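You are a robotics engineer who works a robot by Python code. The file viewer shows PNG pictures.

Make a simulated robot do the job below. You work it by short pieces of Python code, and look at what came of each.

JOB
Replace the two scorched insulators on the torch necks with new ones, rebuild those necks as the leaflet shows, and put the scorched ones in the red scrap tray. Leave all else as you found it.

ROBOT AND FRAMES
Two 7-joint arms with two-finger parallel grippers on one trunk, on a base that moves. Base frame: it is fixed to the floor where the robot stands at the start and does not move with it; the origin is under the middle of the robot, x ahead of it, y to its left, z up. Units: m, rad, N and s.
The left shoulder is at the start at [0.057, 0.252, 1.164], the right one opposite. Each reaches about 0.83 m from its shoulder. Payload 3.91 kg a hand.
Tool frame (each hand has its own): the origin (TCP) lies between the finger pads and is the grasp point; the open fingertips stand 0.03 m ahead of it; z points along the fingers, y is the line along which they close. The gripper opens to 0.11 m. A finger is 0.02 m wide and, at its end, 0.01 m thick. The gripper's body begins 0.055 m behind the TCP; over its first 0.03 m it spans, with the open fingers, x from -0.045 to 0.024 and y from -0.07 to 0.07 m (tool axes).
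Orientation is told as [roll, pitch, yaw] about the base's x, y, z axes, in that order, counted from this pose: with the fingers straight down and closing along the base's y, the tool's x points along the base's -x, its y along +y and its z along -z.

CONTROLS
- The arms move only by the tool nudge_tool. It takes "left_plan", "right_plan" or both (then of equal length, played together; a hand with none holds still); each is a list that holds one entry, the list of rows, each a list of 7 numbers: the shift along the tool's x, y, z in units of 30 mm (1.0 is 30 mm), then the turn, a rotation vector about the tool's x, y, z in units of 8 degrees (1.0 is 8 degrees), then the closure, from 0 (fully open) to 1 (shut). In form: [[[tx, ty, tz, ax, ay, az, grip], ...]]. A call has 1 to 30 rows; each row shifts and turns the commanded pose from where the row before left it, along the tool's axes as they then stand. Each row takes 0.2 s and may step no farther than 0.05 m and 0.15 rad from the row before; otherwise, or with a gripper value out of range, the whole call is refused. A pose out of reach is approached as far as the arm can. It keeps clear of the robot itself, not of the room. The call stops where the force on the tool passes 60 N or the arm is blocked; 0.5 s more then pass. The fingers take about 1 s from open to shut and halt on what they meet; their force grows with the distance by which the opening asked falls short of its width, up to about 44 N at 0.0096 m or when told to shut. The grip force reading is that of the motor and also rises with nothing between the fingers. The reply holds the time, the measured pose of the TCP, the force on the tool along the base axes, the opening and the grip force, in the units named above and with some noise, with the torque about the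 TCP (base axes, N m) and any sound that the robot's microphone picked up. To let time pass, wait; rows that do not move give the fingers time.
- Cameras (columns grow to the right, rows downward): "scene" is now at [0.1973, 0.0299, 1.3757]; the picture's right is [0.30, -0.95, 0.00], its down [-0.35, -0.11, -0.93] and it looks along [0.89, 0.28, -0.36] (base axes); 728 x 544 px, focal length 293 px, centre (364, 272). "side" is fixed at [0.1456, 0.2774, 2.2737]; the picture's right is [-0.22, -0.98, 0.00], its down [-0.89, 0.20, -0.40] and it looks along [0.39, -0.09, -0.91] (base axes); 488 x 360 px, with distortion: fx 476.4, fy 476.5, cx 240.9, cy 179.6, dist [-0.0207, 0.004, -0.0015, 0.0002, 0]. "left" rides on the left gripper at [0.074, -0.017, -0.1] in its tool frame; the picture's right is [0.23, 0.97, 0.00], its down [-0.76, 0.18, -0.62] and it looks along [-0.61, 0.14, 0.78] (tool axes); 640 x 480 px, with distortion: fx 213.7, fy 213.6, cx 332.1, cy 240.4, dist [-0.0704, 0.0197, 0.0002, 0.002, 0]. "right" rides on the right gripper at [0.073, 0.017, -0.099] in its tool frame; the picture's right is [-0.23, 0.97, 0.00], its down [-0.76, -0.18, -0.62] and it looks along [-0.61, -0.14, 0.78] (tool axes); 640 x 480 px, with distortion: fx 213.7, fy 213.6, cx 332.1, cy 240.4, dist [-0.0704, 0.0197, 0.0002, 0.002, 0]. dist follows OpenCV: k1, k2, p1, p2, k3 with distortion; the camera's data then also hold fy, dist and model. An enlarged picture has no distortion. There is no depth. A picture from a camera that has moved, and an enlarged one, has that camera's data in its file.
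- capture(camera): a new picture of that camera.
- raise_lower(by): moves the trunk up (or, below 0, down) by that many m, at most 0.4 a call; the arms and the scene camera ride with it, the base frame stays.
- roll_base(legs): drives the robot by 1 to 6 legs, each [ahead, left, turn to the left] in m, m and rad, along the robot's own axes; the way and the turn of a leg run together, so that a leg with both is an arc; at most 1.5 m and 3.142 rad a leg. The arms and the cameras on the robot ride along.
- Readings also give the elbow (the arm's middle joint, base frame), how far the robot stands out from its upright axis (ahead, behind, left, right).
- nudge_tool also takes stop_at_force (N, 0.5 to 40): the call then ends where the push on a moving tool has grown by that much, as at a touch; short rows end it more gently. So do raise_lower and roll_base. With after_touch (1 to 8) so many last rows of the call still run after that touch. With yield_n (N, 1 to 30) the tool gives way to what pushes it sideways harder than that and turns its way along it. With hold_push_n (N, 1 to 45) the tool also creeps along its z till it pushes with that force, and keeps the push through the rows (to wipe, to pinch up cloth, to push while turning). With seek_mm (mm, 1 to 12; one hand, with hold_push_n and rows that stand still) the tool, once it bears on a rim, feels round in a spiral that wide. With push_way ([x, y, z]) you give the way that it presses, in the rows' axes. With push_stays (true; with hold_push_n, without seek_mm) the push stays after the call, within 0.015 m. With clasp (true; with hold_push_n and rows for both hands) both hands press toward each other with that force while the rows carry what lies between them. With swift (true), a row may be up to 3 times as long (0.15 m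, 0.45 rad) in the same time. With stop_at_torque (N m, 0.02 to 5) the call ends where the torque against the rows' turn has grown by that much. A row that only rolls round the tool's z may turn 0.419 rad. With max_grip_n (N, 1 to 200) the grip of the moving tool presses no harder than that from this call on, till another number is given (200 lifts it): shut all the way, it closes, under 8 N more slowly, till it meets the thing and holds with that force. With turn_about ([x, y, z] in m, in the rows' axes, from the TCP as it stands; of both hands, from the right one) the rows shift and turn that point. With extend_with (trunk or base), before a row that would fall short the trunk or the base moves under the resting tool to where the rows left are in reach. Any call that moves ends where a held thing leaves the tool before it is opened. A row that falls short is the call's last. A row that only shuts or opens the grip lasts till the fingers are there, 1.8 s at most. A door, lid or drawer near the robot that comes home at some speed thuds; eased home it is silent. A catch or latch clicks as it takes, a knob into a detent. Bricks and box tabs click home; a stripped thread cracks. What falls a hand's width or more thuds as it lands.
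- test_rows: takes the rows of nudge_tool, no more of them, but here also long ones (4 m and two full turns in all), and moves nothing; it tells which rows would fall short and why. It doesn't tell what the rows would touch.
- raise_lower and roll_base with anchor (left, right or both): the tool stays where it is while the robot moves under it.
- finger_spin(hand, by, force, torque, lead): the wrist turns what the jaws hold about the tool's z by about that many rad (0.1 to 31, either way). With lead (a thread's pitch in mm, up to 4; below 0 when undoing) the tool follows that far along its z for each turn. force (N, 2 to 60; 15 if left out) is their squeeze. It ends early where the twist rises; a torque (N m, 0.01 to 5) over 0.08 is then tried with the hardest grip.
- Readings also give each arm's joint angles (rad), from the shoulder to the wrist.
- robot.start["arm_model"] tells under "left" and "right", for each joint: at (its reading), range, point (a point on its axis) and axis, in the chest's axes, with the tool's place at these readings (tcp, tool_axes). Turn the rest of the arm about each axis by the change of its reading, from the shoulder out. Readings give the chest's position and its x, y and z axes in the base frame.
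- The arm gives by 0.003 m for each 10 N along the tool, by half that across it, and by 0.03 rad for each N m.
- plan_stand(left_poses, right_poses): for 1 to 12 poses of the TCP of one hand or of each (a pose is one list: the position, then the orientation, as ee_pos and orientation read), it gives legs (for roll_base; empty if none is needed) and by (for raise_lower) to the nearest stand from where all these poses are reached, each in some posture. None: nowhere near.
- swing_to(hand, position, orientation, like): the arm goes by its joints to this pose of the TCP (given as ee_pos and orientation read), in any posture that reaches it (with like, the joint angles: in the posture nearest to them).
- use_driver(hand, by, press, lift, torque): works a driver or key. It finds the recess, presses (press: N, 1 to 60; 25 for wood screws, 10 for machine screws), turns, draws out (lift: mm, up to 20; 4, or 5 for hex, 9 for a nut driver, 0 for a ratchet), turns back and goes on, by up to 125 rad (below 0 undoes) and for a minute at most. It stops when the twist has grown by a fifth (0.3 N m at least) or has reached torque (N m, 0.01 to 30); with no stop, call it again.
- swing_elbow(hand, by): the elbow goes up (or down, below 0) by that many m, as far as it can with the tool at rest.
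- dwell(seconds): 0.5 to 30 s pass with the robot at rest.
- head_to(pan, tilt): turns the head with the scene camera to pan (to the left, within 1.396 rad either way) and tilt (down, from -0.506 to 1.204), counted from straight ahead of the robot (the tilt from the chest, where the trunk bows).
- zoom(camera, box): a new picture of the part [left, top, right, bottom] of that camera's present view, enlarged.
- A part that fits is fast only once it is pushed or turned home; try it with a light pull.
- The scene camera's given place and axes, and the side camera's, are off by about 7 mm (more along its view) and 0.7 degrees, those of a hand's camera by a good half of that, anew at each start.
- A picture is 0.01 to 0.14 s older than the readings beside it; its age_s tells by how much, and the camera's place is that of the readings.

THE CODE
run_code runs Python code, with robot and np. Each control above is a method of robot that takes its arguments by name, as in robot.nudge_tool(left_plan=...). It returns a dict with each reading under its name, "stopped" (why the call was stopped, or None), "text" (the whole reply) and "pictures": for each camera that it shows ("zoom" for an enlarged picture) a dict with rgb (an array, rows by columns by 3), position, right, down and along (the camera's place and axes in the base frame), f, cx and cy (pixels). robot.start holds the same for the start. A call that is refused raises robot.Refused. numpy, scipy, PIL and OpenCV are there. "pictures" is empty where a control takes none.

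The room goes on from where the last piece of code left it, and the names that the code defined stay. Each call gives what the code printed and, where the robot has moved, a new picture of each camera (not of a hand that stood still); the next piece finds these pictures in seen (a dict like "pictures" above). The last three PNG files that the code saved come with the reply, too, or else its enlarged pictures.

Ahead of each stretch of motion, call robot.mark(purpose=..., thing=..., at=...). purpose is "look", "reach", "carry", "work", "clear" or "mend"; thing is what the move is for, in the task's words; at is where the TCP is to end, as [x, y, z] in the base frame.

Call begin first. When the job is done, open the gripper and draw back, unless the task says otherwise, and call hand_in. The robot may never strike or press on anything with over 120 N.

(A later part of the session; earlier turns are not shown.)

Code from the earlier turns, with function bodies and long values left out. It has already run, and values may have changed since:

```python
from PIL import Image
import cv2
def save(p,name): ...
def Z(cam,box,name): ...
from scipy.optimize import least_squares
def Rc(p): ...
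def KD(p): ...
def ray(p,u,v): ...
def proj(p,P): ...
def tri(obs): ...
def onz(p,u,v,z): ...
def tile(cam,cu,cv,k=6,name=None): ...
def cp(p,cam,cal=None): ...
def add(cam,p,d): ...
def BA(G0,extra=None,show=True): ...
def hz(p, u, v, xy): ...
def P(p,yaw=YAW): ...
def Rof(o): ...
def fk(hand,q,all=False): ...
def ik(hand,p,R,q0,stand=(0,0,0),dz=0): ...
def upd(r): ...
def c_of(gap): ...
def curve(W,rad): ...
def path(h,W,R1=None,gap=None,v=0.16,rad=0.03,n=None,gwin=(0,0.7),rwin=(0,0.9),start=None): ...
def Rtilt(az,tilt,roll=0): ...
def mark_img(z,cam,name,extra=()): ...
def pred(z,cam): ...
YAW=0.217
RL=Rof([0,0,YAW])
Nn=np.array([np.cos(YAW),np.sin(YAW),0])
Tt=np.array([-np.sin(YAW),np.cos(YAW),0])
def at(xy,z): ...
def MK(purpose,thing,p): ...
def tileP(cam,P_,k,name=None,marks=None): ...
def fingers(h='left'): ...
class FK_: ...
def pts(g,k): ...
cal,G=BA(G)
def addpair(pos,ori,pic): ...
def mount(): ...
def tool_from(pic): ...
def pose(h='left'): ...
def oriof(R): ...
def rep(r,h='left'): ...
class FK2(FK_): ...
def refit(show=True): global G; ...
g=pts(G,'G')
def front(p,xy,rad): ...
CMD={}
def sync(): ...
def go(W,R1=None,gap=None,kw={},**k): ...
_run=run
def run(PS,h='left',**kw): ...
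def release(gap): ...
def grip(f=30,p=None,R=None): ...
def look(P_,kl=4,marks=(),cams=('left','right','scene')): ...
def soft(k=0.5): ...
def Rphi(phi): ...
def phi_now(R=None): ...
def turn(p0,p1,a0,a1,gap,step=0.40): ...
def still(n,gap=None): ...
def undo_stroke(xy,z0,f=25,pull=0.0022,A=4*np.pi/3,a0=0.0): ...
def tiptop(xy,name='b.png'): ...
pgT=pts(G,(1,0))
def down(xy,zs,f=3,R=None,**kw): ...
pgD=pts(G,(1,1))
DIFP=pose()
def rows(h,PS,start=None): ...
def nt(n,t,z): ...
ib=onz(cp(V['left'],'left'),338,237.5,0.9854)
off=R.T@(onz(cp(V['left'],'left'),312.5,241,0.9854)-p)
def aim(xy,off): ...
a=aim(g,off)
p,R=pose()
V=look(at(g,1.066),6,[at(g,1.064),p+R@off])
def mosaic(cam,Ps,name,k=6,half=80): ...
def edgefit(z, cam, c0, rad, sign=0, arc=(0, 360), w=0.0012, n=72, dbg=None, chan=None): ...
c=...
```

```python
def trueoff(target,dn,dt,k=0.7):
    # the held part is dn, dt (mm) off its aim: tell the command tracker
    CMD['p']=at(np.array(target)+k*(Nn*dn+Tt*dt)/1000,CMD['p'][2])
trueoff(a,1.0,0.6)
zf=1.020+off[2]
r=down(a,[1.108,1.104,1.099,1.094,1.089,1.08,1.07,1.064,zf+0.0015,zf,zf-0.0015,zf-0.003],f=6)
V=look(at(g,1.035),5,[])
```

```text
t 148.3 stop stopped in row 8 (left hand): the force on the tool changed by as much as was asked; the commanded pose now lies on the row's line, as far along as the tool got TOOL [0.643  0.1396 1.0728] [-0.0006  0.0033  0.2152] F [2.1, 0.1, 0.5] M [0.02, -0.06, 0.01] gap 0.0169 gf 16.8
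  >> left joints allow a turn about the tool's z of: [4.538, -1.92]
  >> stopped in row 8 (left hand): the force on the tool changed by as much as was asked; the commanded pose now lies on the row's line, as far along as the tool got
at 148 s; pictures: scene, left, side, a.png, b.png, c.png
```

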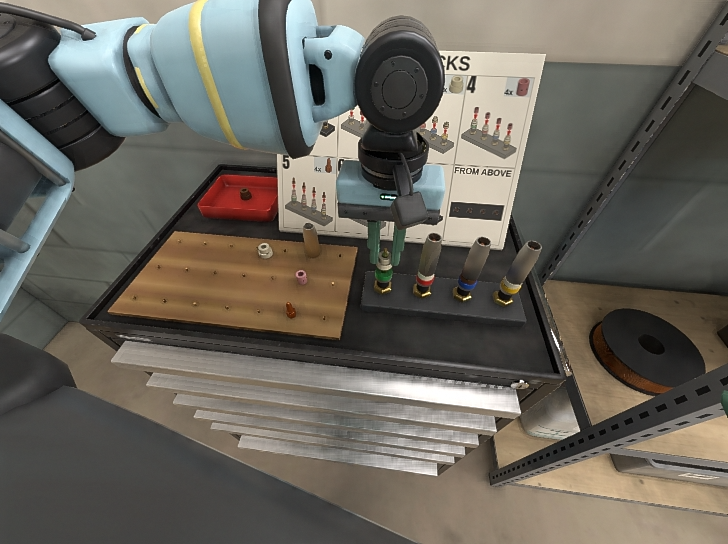

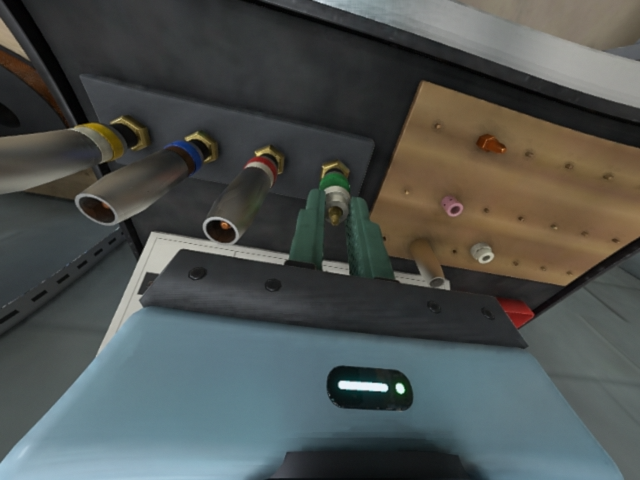

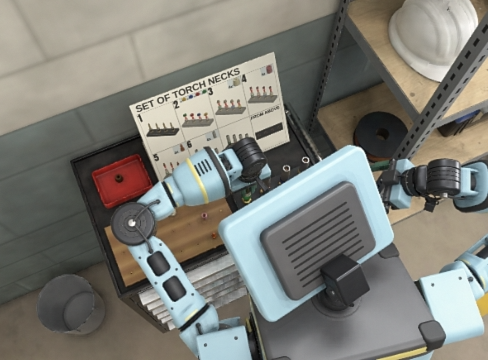

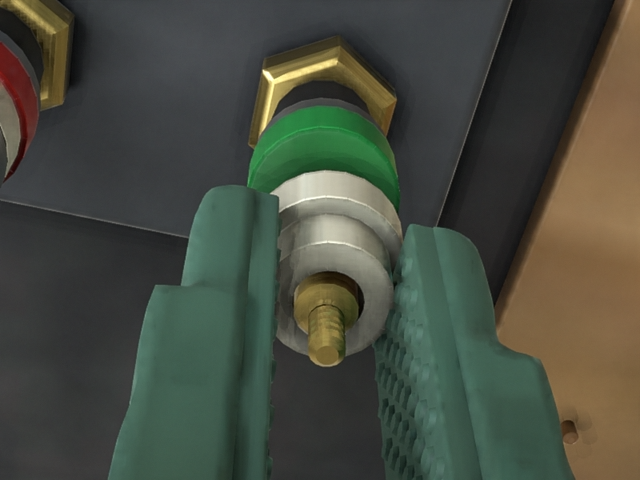

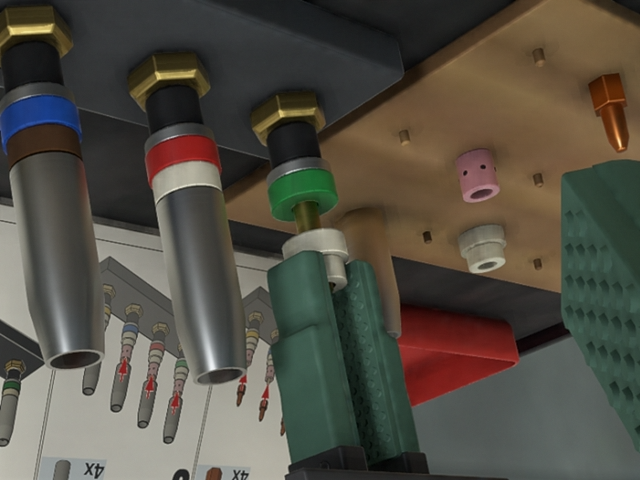

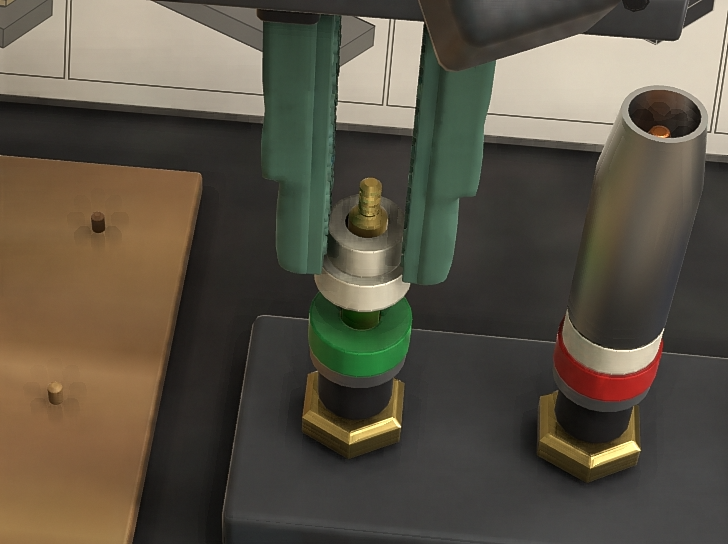

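```python
a2=a+Nn*0.0004
r=down(a2,[1.069,1.065,zf+0.002,zf,zf-0.0015,zf-0.003,zf-0.0045],f=9)
V=look(at(g,1.035),5,[])
```

```text
t 150.7 stop stopped in row 7 (left hand): the force on the tool changed by as much as was asked; the commanded pose now lies on the row's line, as far along as the tool got TOOL [0.6434 0.1384 1.0593] [-0.0012  0.0047  0.2164] F [0.0, 0.7, 1.5] M [0.0, -0.04, 0.0] gap 0.0169 gf 16.5
  >> left joints allow a turn about the tool's z of: [4.538, -1.92]
  >> stopped in row 7 (left hand): the force on the tool changed by as much as was asked; the commanded pose now lies on the row's line, as far along as the tool got
at 151 s; pictures: scene, left, side, a.png, b.png, c.png
```

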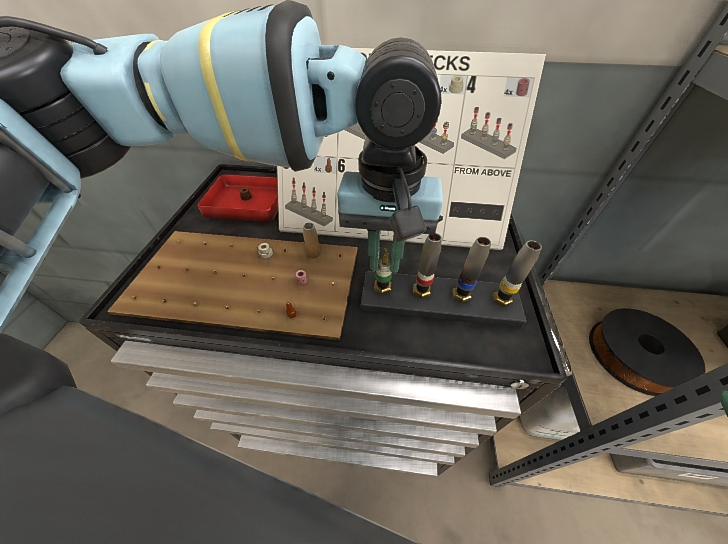

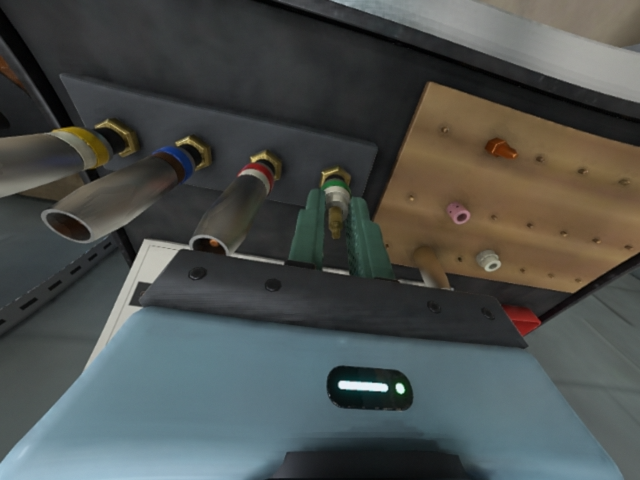

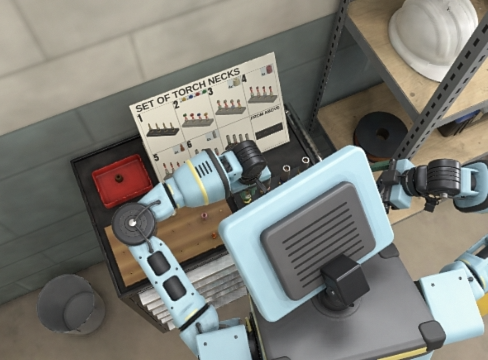

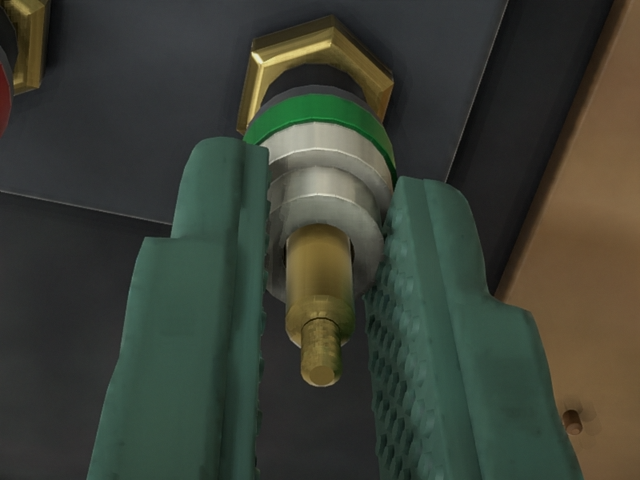

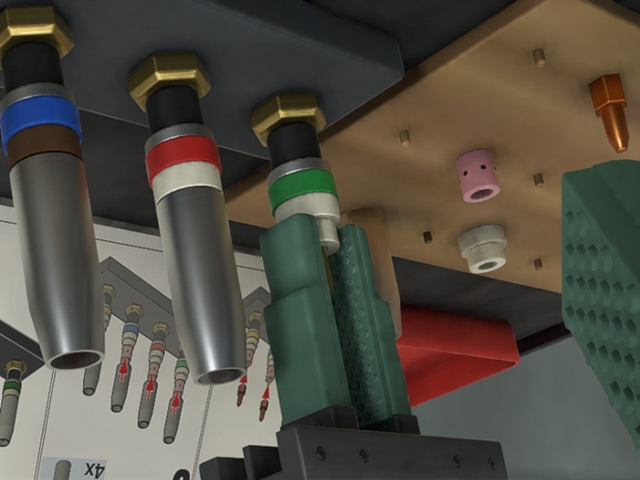

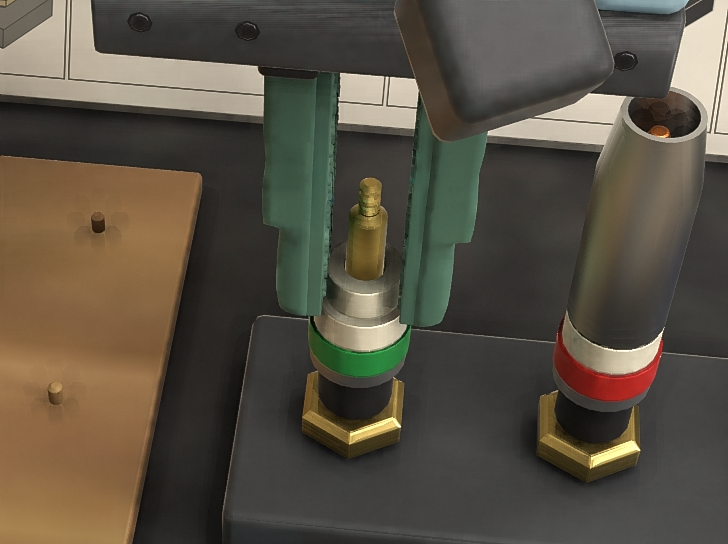

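```python
zd=tileP('scene',at(pgD,0.985),6); dpos,r_,e=edgefit(zd,'scene',at(DIFP[0],0.9853),0.005,dbg='c.png'); print(dpos,r_,e,dpos-pgD)
assert np.linalg.norm((dpos-pgD)[:2])<0.004
MK('clear','new insulator on the green torch neck',at(g,1.11))
r=release(0.030)
MK('reach','gas diffuser of the green torch neck',at(dpos,1.003))
c=CMD['p'].copy()
r=go([at(c,1.125),at(dpos,1.10),at(dpos,1.0035)],RL,gap=0.030,rad=[0.02,0.05],v=0.16); soft(0.3)
zl_=tileP('left',dpos,6); c,r_,e=edgefit(zl_,'left',dpos,0.005,w=0.002,dbg='a.png'); p,R=pose(); print(R.T@(c-p),r_,e)
z=tileP('scene',dpos,6,'b.png')
```

```text
[0.6228 0.2687 0.9853] 0.004877276903192873 0.08360019813079657 [0.0012 0.0019 0.0129]
t 151.3 stop None TOOL [0.6423 0.1384 1.0589] [-0.0004  0.0036  0.2155] F [0.2, 0.4, -0.5] M [0.01, -0.03, -0.02] gap 0.03 gf 0.1
  >> left joints allow a turn about the tool's z of: [4.538, -1.92]
t 154.3 stop None TOOL [0.6225 0.2674 1.0035] [0.001  0.0034 0.2151] F [-0.2, 0.1, 0.0] M [0.0, 0.02, -0.01] gap 0.03 gf 0.0
  >> left joints allow a turn about the tool's z of: [4.363, -1.571]
[-0.0012  0.0013  0.0182] 0.005022122083624222 0.042513180239413334
at 154 s; pictures: scene, left, side, c.png, a.png, b.png
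```

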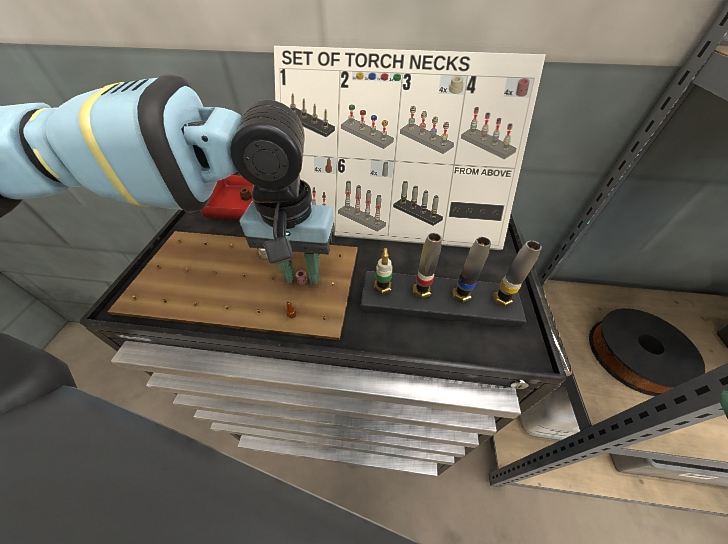

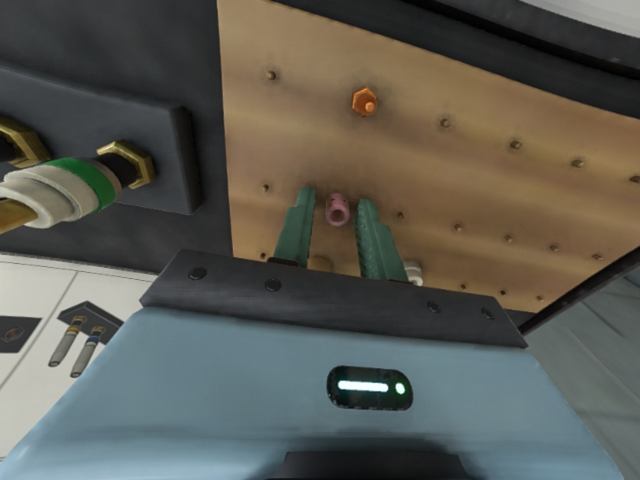

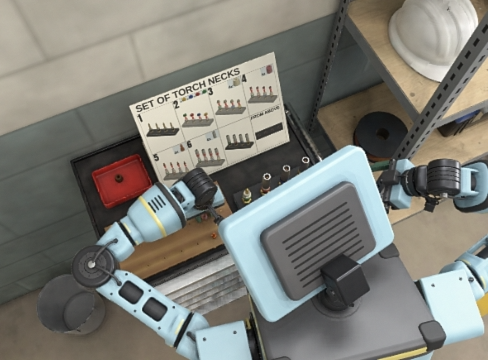

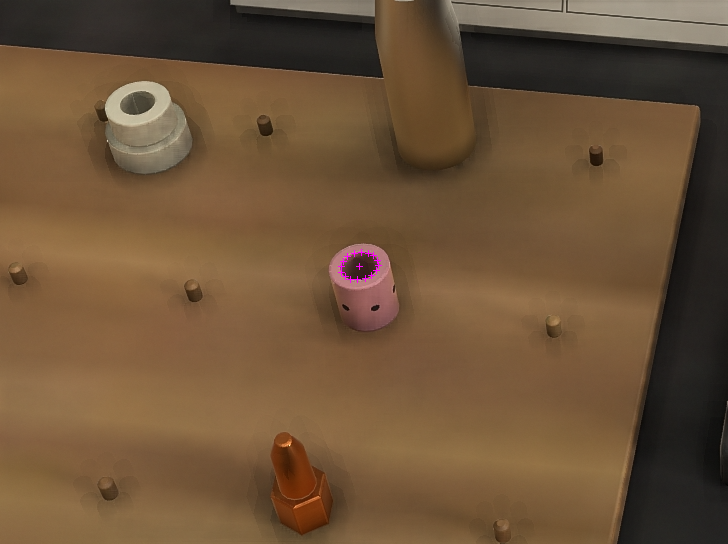

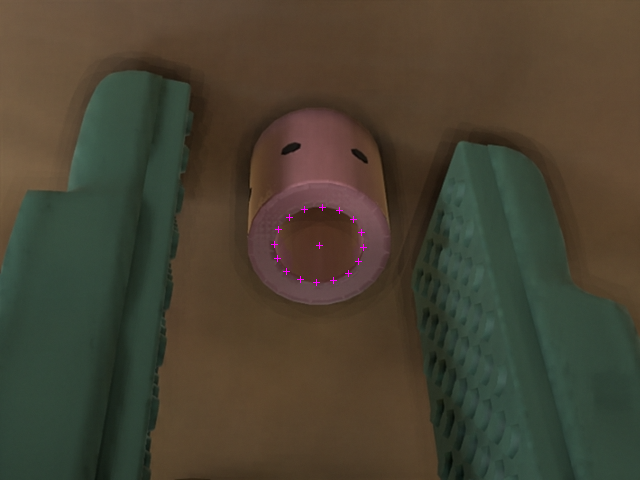

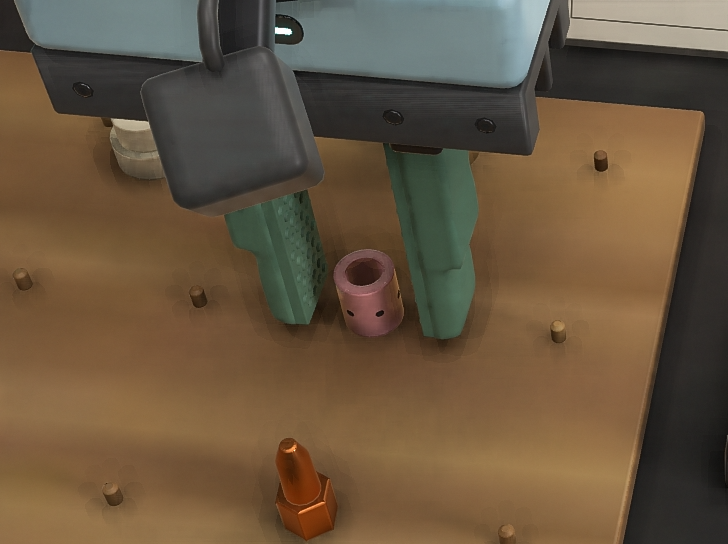

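```python
r=grip(f=12); p,R=pose()
zl_=tileP('left',dpos,6); c,r_,e=edgefit(zl_,'left',dpos,0.005,w=0.002); off=R.T@(c-p); print(off,r_,e); off[1]=0; off[2]=p[2]-0.9678
a=aim(g,off); zf=1.0375+off[2]
MK('carry','gas diffuser of the green torch neck',at(a,zf))
c=CMD['p'].copy()
r=go([at(c,1.11),at(a,1.13),at(a,1.0715+off[2])],RL,rad=[0.06,0.018],v=0.15)
def world_shift(keys):
    D=[]
    for k in keys:
        z=tileP('left',pts(G,k),6); c,r_,e=edgefit(z,'left',pts(G,k),0.009,sign=-1); D.append(c-pts(G,k)); print('   ',k,round(D[-1]@Nn*1000,2),round(D[-1]@Tt*1000,2),round(r_*1000,2),round(e,3))
    return D
def rel_bore(xy,off,h,rad,keys):
    p,R=pose(); top=p+R@(off-[0,0,h]); D=world_shift(keys)
    V=look(at(xy,1.068),6,[at(xy,1.064)])
    o={}
    for cam in ('left','scene'):
        c,r_,e=edgefit(V[cam],cam,top,rad); d=c-at(xy,0)-(D[0] if cam=='left' else 0); o[cam]=np.array([d@Nn,d@Tt])*1000; print('bore',cam,o[cam].round(2),round(r_*1000,2),round(e,3))
    return o
o=rel_bore(g,off,0.0175,0.005,'RB')
```

```text
t 155.6 stop None TOOL [0.6219 0.2677 1.0038] [-0.0005  0.0031  0.2163] F [-0.1, 0.3, 0.9] M [0.02, -0.01, 0.01] gap 0.0153 gf 11.9
  >> left joints allow a turn about the tool's z of: [4.363, -1.571]
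[-0.001  -0.0001  0.0185] 0.005033853416686636 0.05214057357297384
t 158.5 stop None TOOL [0.6417 0.1405 1.1047] [0.0004 0.0035 0.2164] F [-0.6, 0.1, 0.3] M [-0.03, 0.04, 0.03] gap 0.0153 gf 11.3
  >> left joints allow a turn about the tool's z of: [4.538, -1.571]
    R -0.04 1.8 8.89 0.02
    B -0.14 2.4 8.9 0.028
bore left [-0.51  0.54] 4.99 0.037
bore scene [0.53 0.84] 4.91 0.062
at 158 s; pictures: scene, left, side, a.png, b.png, c.png
```

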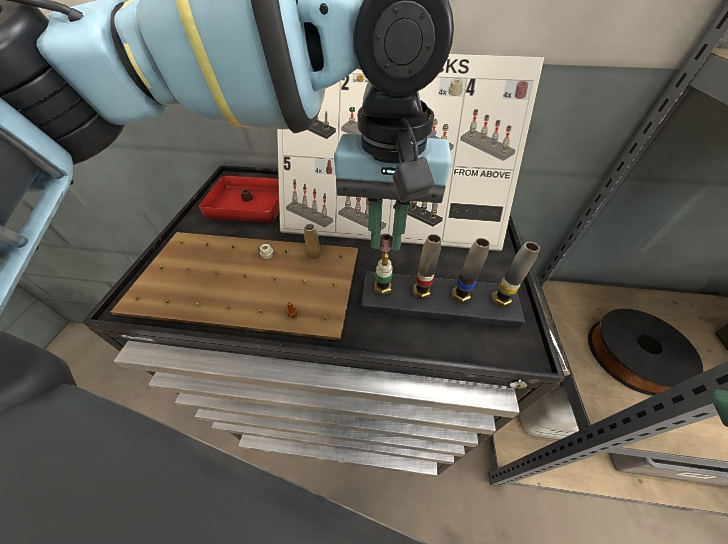

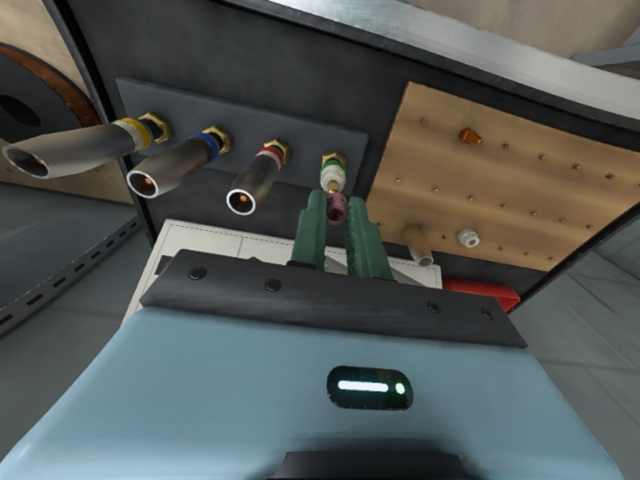

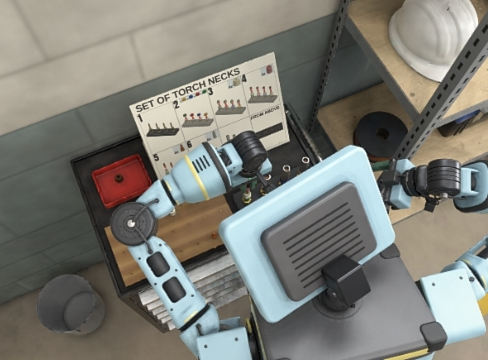

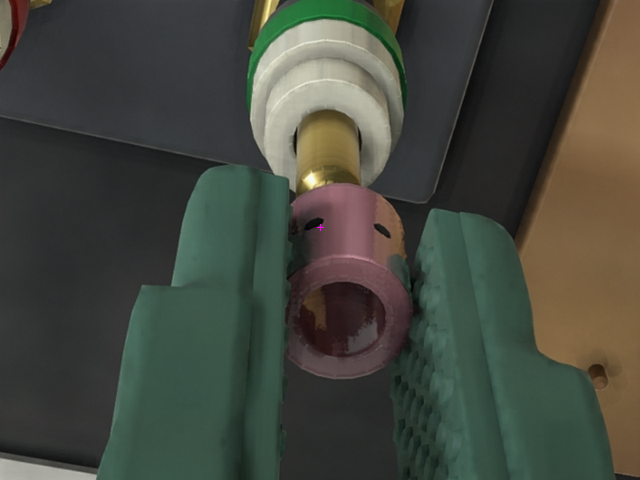

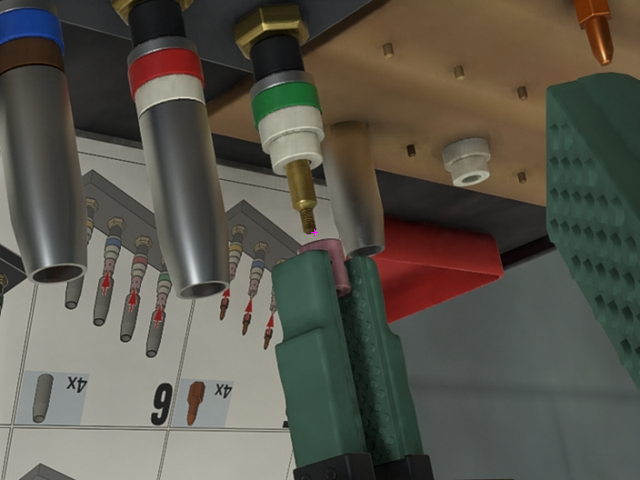

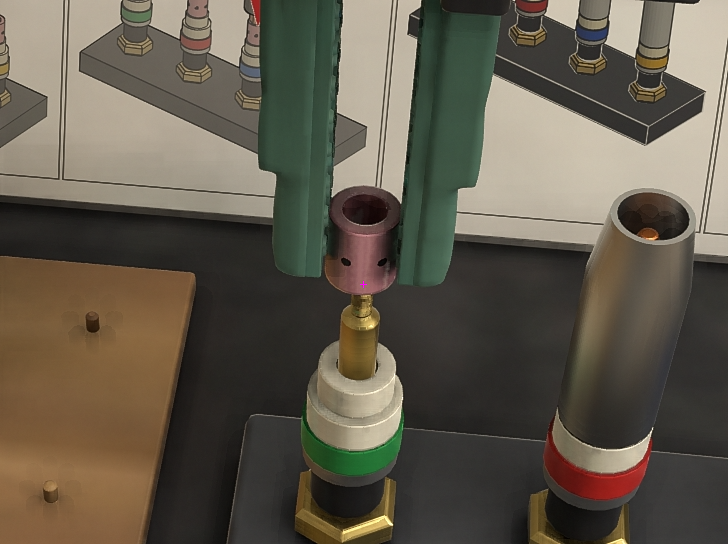

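```python
trueoff(a,0.0,1.1,0.8)
r=down(a,[1.105,1.101,1.097,1.092,1.087,1.08,zf+0.003,zf+0.001,zf-0.0005,zf-0.002,zf-0.0035,zf-0.005],f=7); print(zf)
V=look(at(g,1.045),5,[])
```

```text
t 161.4 stop stopped in row 12 (left hand): the force on the tool changed by as much as was asked; the commanded pose now lies on the row's line, as far along as the tool got TOOL [0.6433 0.1395 1.0724] [-0.0001  0.0057  0.2142] F [0.3, -0.1, -0.1] M [0.0, -0.01, -0.02] gap 0.0153 gf 12.0
  >> left joints allow a turn about the tool's z of: [4.538, -1.92]
  >> stopped in row 12 (left hand): the force on the tool changed by as much as was asked; the commanded pose now lies on the row's line, as far along as the tool got
1.0735389054727527
at 161 s; pictures: scene, left, side, a.png, b.png, c.png
```

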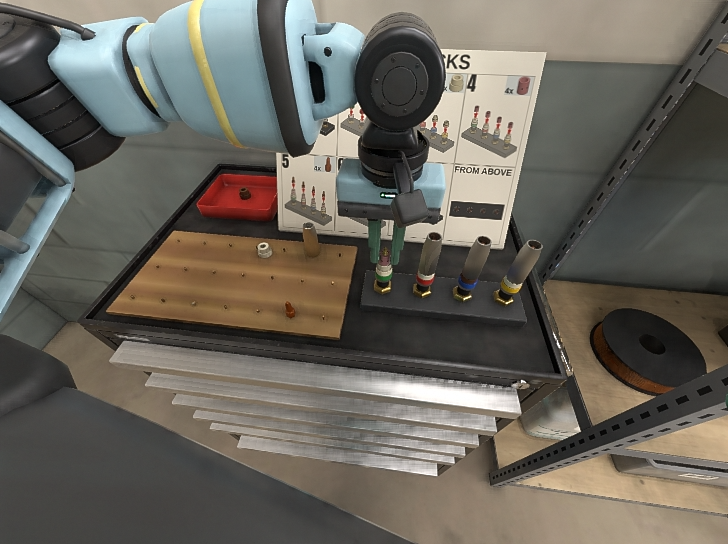

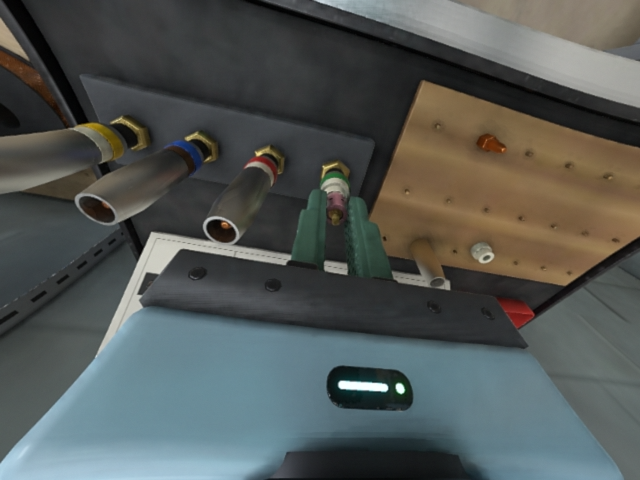

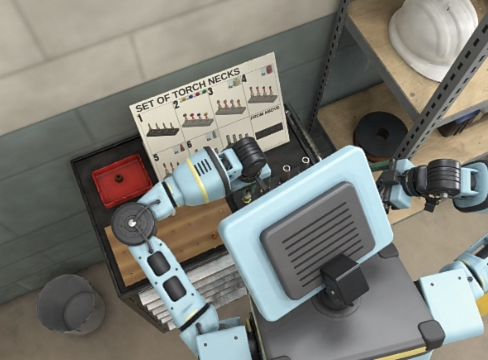

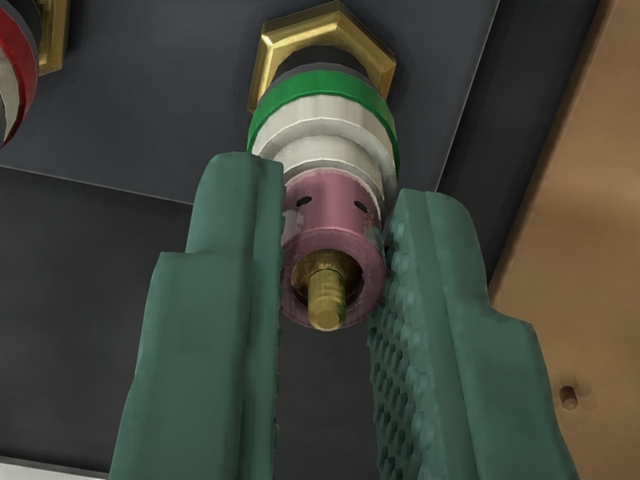

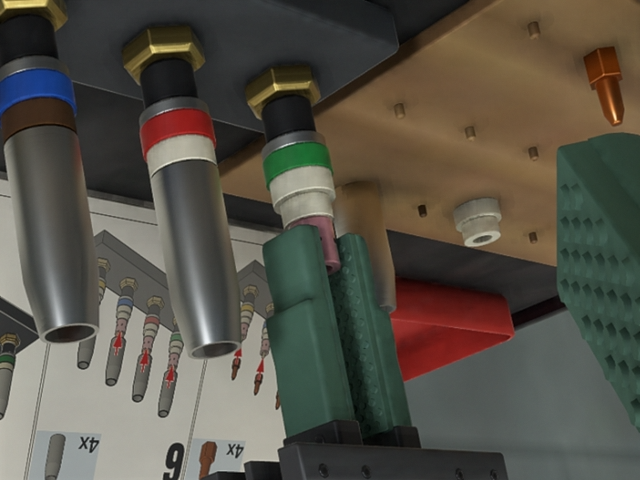

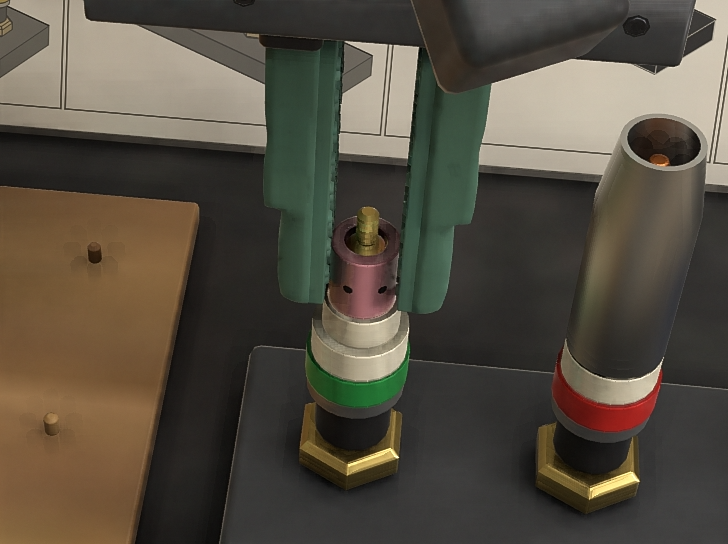

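```python
zt_=tileP('scene',at(pgT,0.985),6); tp,r_,e=edgefit(zt_,'scene',at(pgT,0.9990),0.002,w=0.001,dbg='c.png'); print(tp,r_,e,tp-pgT)
assert np.linalg.norm((tp-pgT)[:2])<0.003
MK('clear','gas diffuser on the green torch neck',at(g,1.11))
r=release(0.028)
MK('reach','contact tip of the green torch neck',at(pgT,1.0))
c=CMD['p'].copy()
r=go([at(c,1.125),at(pgT,1.10),at(pgT,1.0005)],RL,gap=0.026,rad=[0.02,0.05],v=0.16); soft(0.2)
p,R=pose()
V=look(at(pgT,0.985),6,[at(pgT,0.9990),at(pgT,0.9678)]+fingers()[-2:-1],cams=('left','scene'))
```

```text
[0.5585 0.2526 0.999 ] 0.0021240541546488773 0.10579219667770814 [ 0.0003 -0.0003  0.0266]
t 161.9 stop None TOOL [0.6432 0.1394 1.0723] [0.     0.0058 0.2141] F [-0.2, 0.0, -0.6] M [0.01, 0.02, -0.02] gap 0.0283 gf 0.0
  >> left joints allow a turn about the tool's z of: [4.538, -1.92]
t 164.8 stop None TOOL [0.559  0.2508 0.9993] [0.0033 0.0001 0.217 ] F [-0.1, 0.7, 0.8] M [-0.02, -0.03, 0.02] gap 0.0272 gf 0.0
  >> left joints allow a turn about the tool's z of: [4.538, -1.396]
at 165 s; pictures: scene, left, side, c.png, a.png, b.png
```

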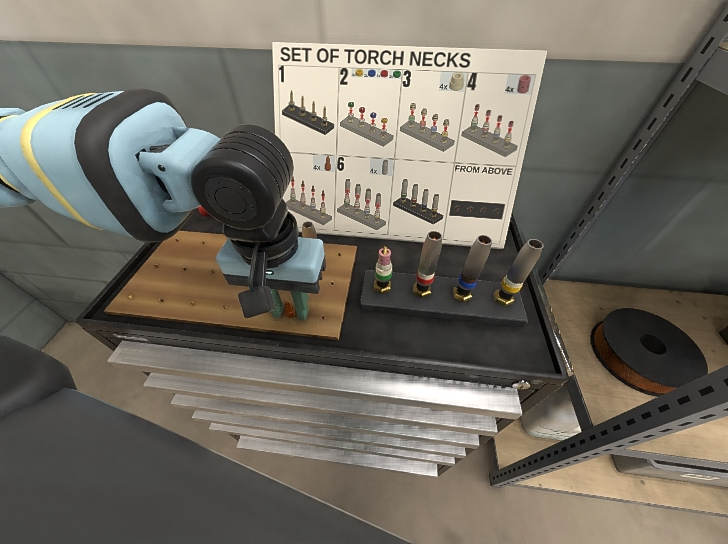

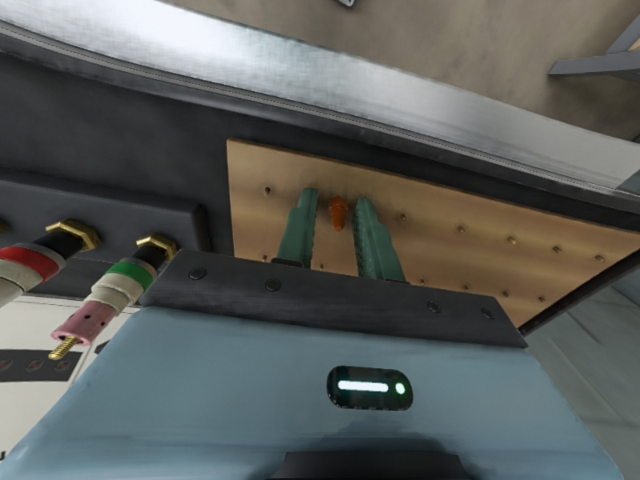

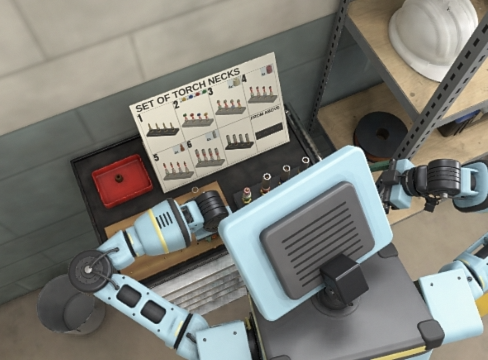

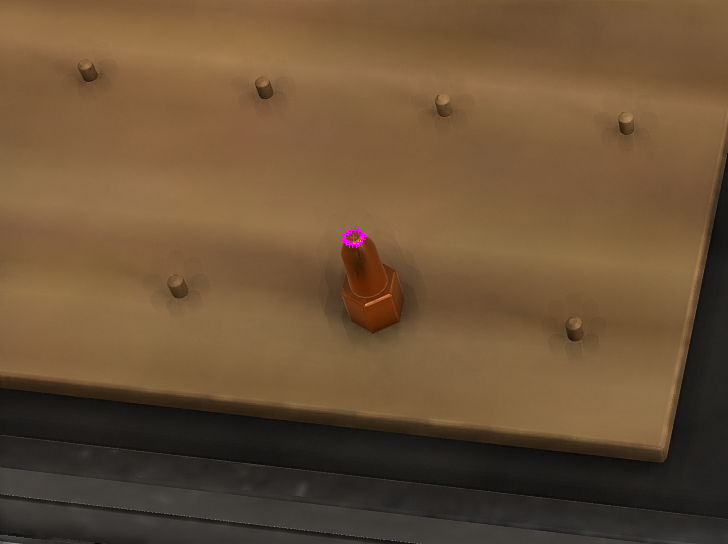

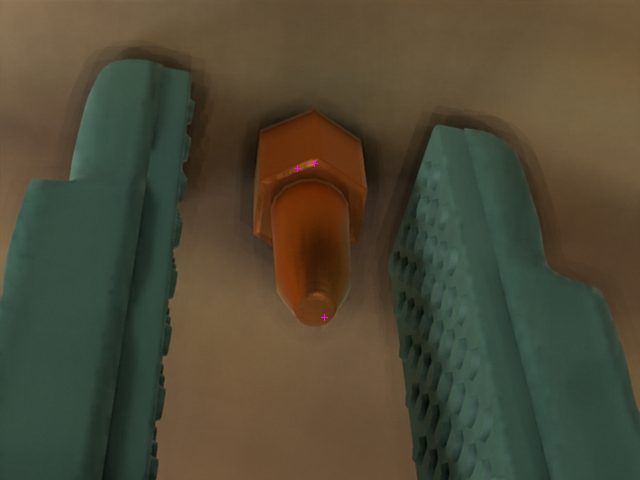

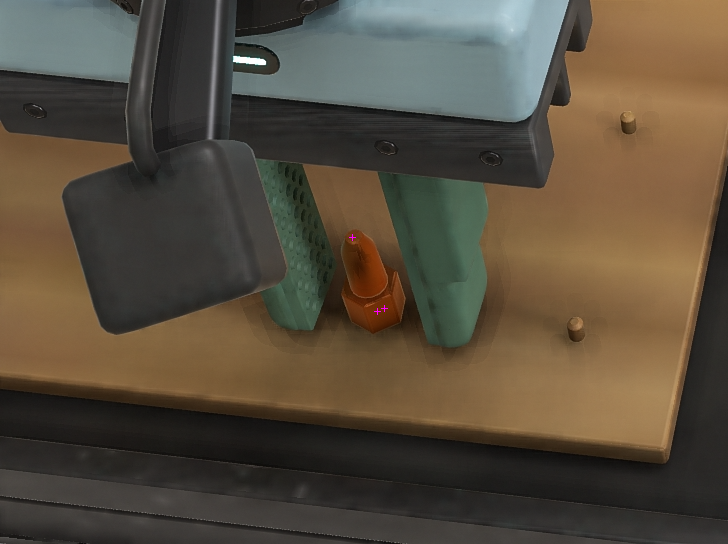

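```python
r=grip(f=25,p=CMD['p']+Tt*0.0012); p,R=pose()
zh=tile('left',337,212,6,'c.png')
top,r_,e=edgefit(zh,'left',p+R@[0,0,p[2]-0.999],0.0021,w=0.0008,dbg='c.png'); print(R.T@(top-p),r_,e)
off=R.T@(top-p); off[1]=0; off[2]=p[2]-0.9678; print(off)
a=aim(g,off)
MK('carry','contact tip of the green torch neck',at(a,1.060+off[2]))
c=CMD['p'].copy()
r=go([at(c,1.11),at(a,1.125),at(a,1.0705+off[2])],RL,rad=[0.06,0.018],v=0.15)
D=world_shift('RB'); p,R=pose(); print('rep err',(p-a)@Nn,(p-a)@Tt)
V=look(at(g,1.068),6,[at(g,1.064)])
```

```text
t 166.2 stop None TOOL [0.5572 0.2523 1.0004] [ 0.003  -0.0004  0.2152] F [0.4, -0.8, -0.6] M [0.02, 0.04, -0.03] gap 0.0129 gf 26.4
  >> left joints allow a turn about the tool's z of: [4.538, -1.396]
[-0.0001 -0.0002  0.0014] 0.002015548970915249 0.05606160540506814
[-0.0001  0.      0.0326]
t 168.9 stop None TOOL [0.6437 0.1381 1.1033] [ 0.0029 -0.0009  0.2141] F [-0.3, -0.8, 0.9] M [0.03, 0.01, -0.02] gap 0.0128 gf 25.6
  >> left joints allow a turn about the tool's z of: [4.538, -1.571]
    R -0.26 -0.01 8.9 0.028
    B -0.41 0.41 8.93 0.029
rep err 7.422634597031669e-05 -0.0003517775983041188
at 169 s; pictures: scene, left, side, a.png, b.png, c.png
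```

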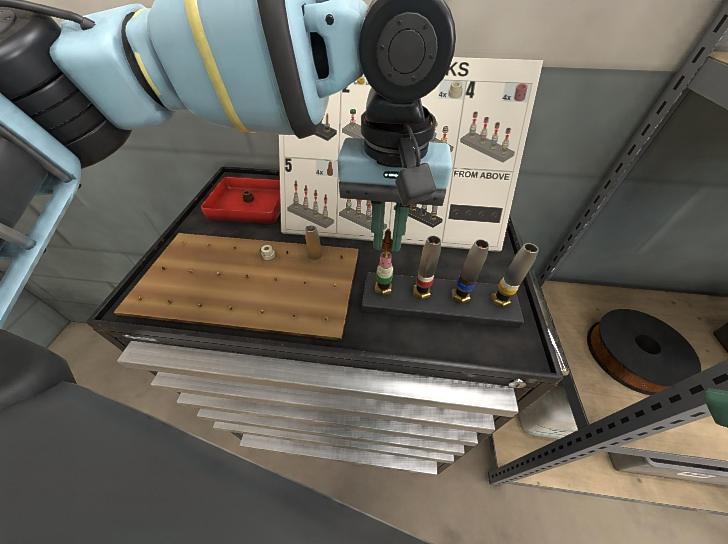

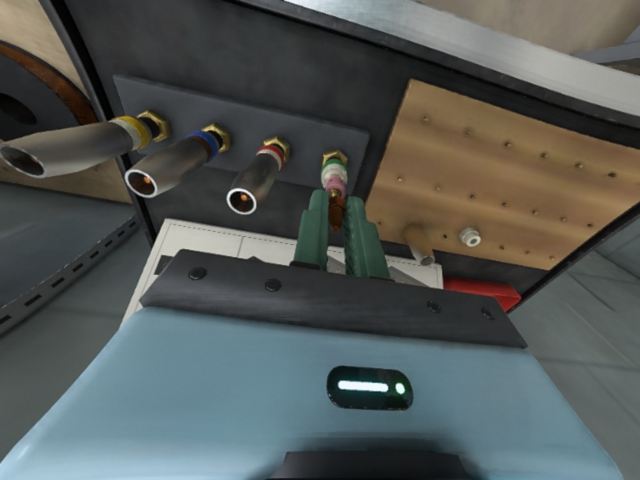

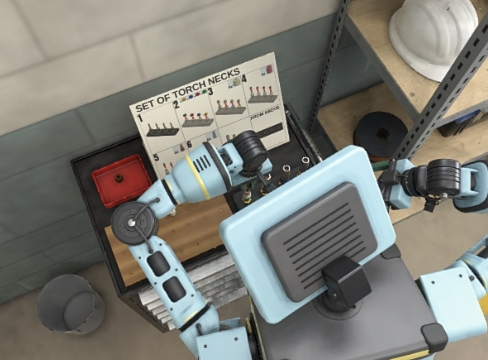

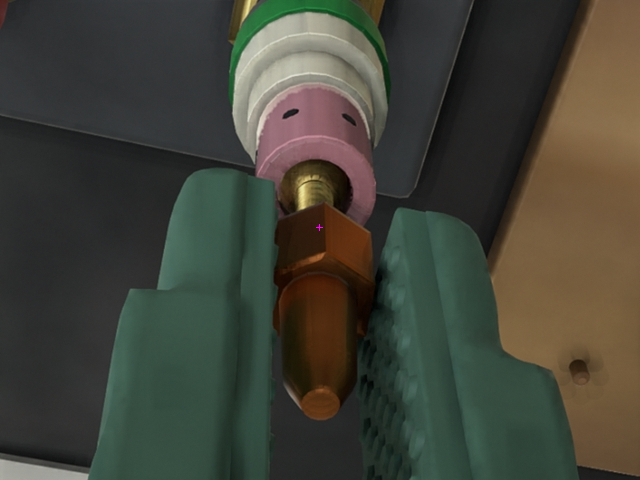

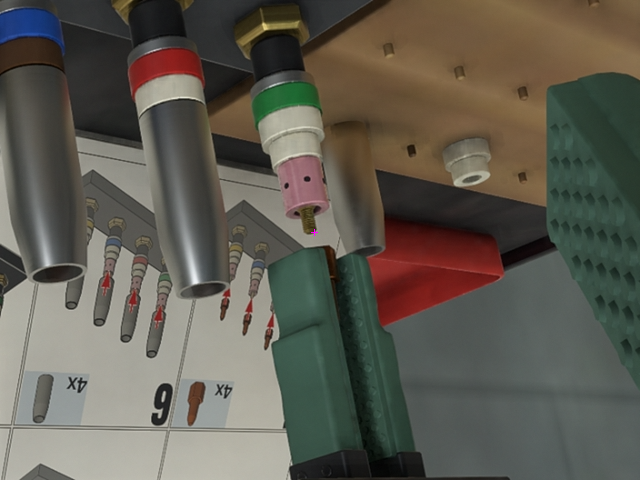

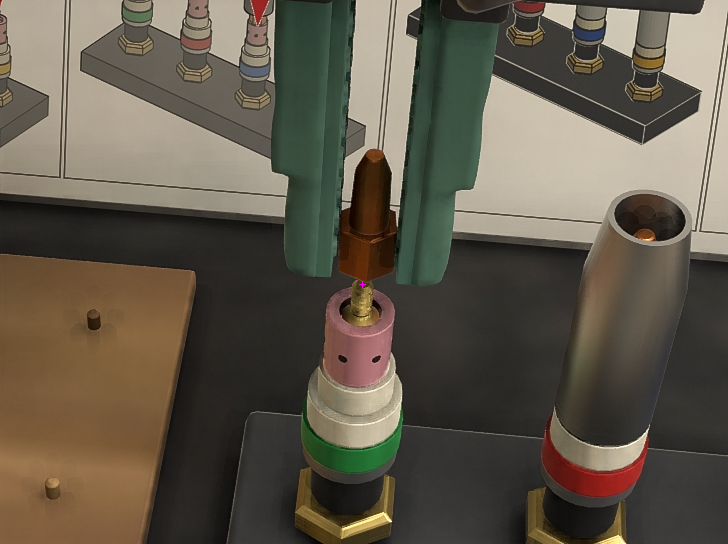

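```python
trueoff(a,0.2,-0.2,0.8)
r=down(a,[1.101,1.099,1.097,1.095,1.0935,1.092,1.0905,1.089,1.0875,1.086],f=4); p,R=pose(); print('bottom',p[2]-off[2])
V=look(at(g,1.06),6,[])
```

```text
t 170.7 stop stopped in row 6 (left hand): the force on the tool changed by as much as was asked; the commanded pose now lies on the row's line, as far along as the tool got TOOL [0.6434 0.1383 1.0967] [ 0.0033 -0.0006  0.2138] F [0.3, 0.9, 0.4] M [0.0, -0.05, -0.03] gap 0.0128 gf 25.6
  >> left joints allow a turn about the tool's z of: [4.538, -1.571]
  >> stopped in row 6 (left hand): the force on the tool changed by as much as was asked; the commanded pose now lies on the row's line, as far along as the tool got
bottom 1.0641046829614103
at 171 s; pictures: scene, left, side, a.png, b.png, c.png
```

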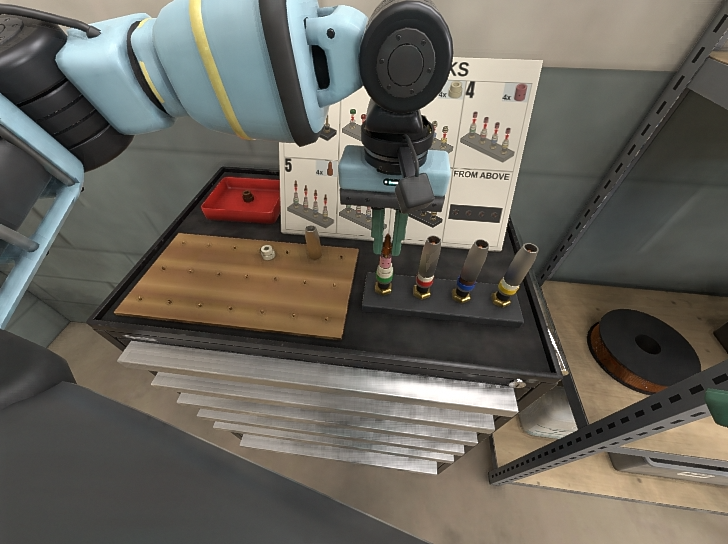

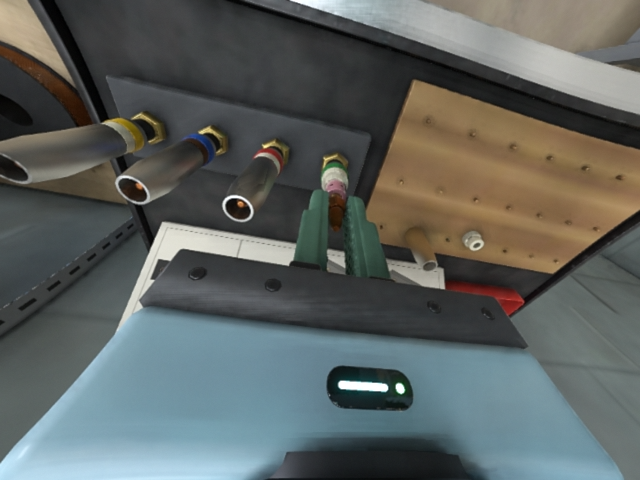

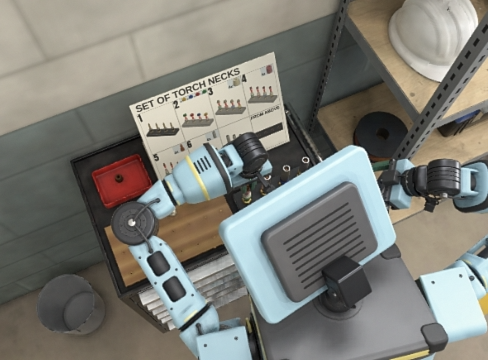

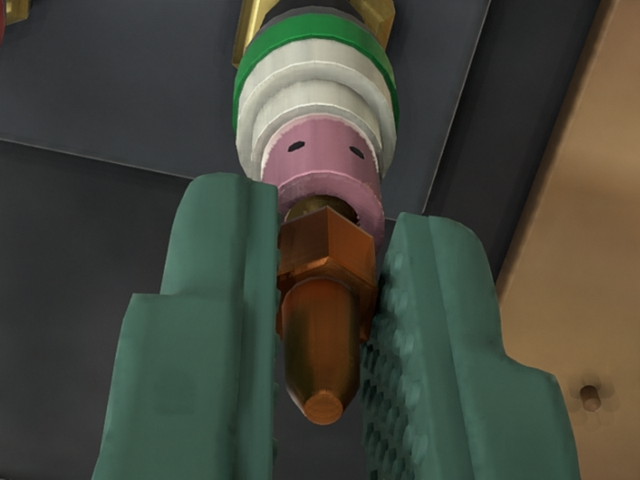

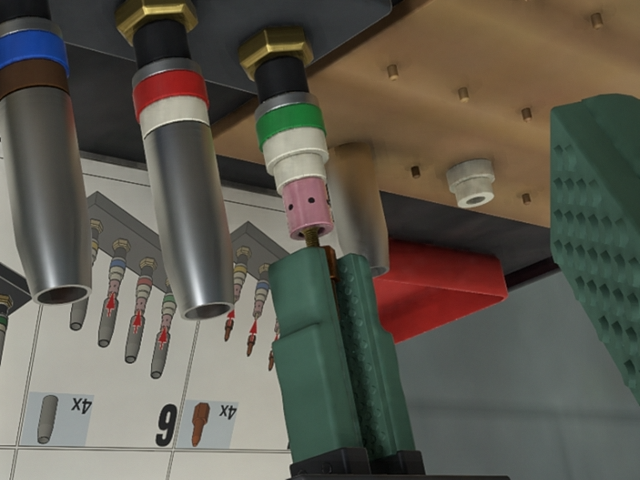

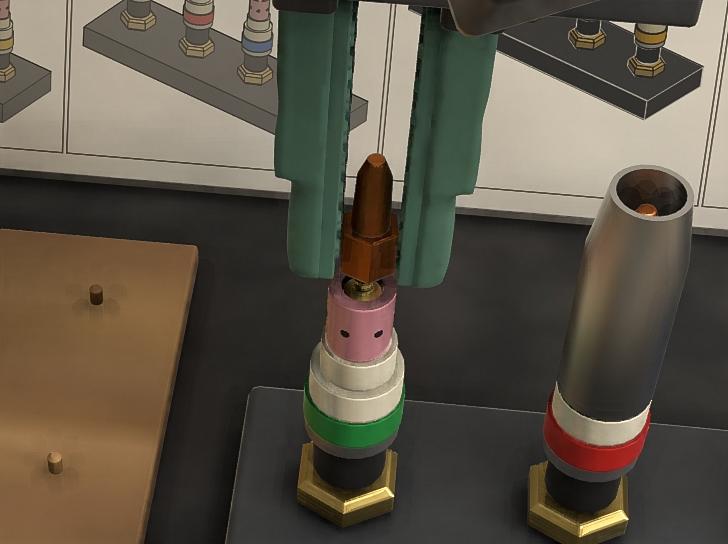

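```python
MK('work','contact tip of the green torch neck',at(a,1.0915))
r=_run(still(2),hold_push_n=5,seek_mm=2); p,R=pose(); print('bottom',p[2]-off[2],(p-a)@Nn,(p-a)@Tt,r.get('left_mean force'))
D=world_shift('RB')
V=look(at(g,1.06),6,[])
```

```text
t 173.8 stop stopped in row 2 (left hand): it sank and bears again, or is held from two sides; the commanded pose is now the measured one TOOL [0.6437 0.1402 1.0896] [ 0.0019 -0.0022  0.2159] F [0.3, 0.5, -0.1] M [-0.03, -0.05, 0.0] gap 0.0128 gf 25.4
  >> left joints allow a turn about the tool's z of: [4.538, -1.571]
  >> the left tool went since the first touch: [0.0008, 0.0008, -0.0053]
  >> stopped in row 2 (left hand): it sank and bears again, or is held from two sides; the commanded pose is now the measured one
bottom 1.0570252766612258 0.0005271063127122997 0.001735228672543884 [1.32, 1.24, 3.34]
    R -0.51 2.14 8.85 0.027
    B -0.61 2.98 8.86 0.019
at 174 s; pictures: scene, left, side, a.png, b.png, c.png
```

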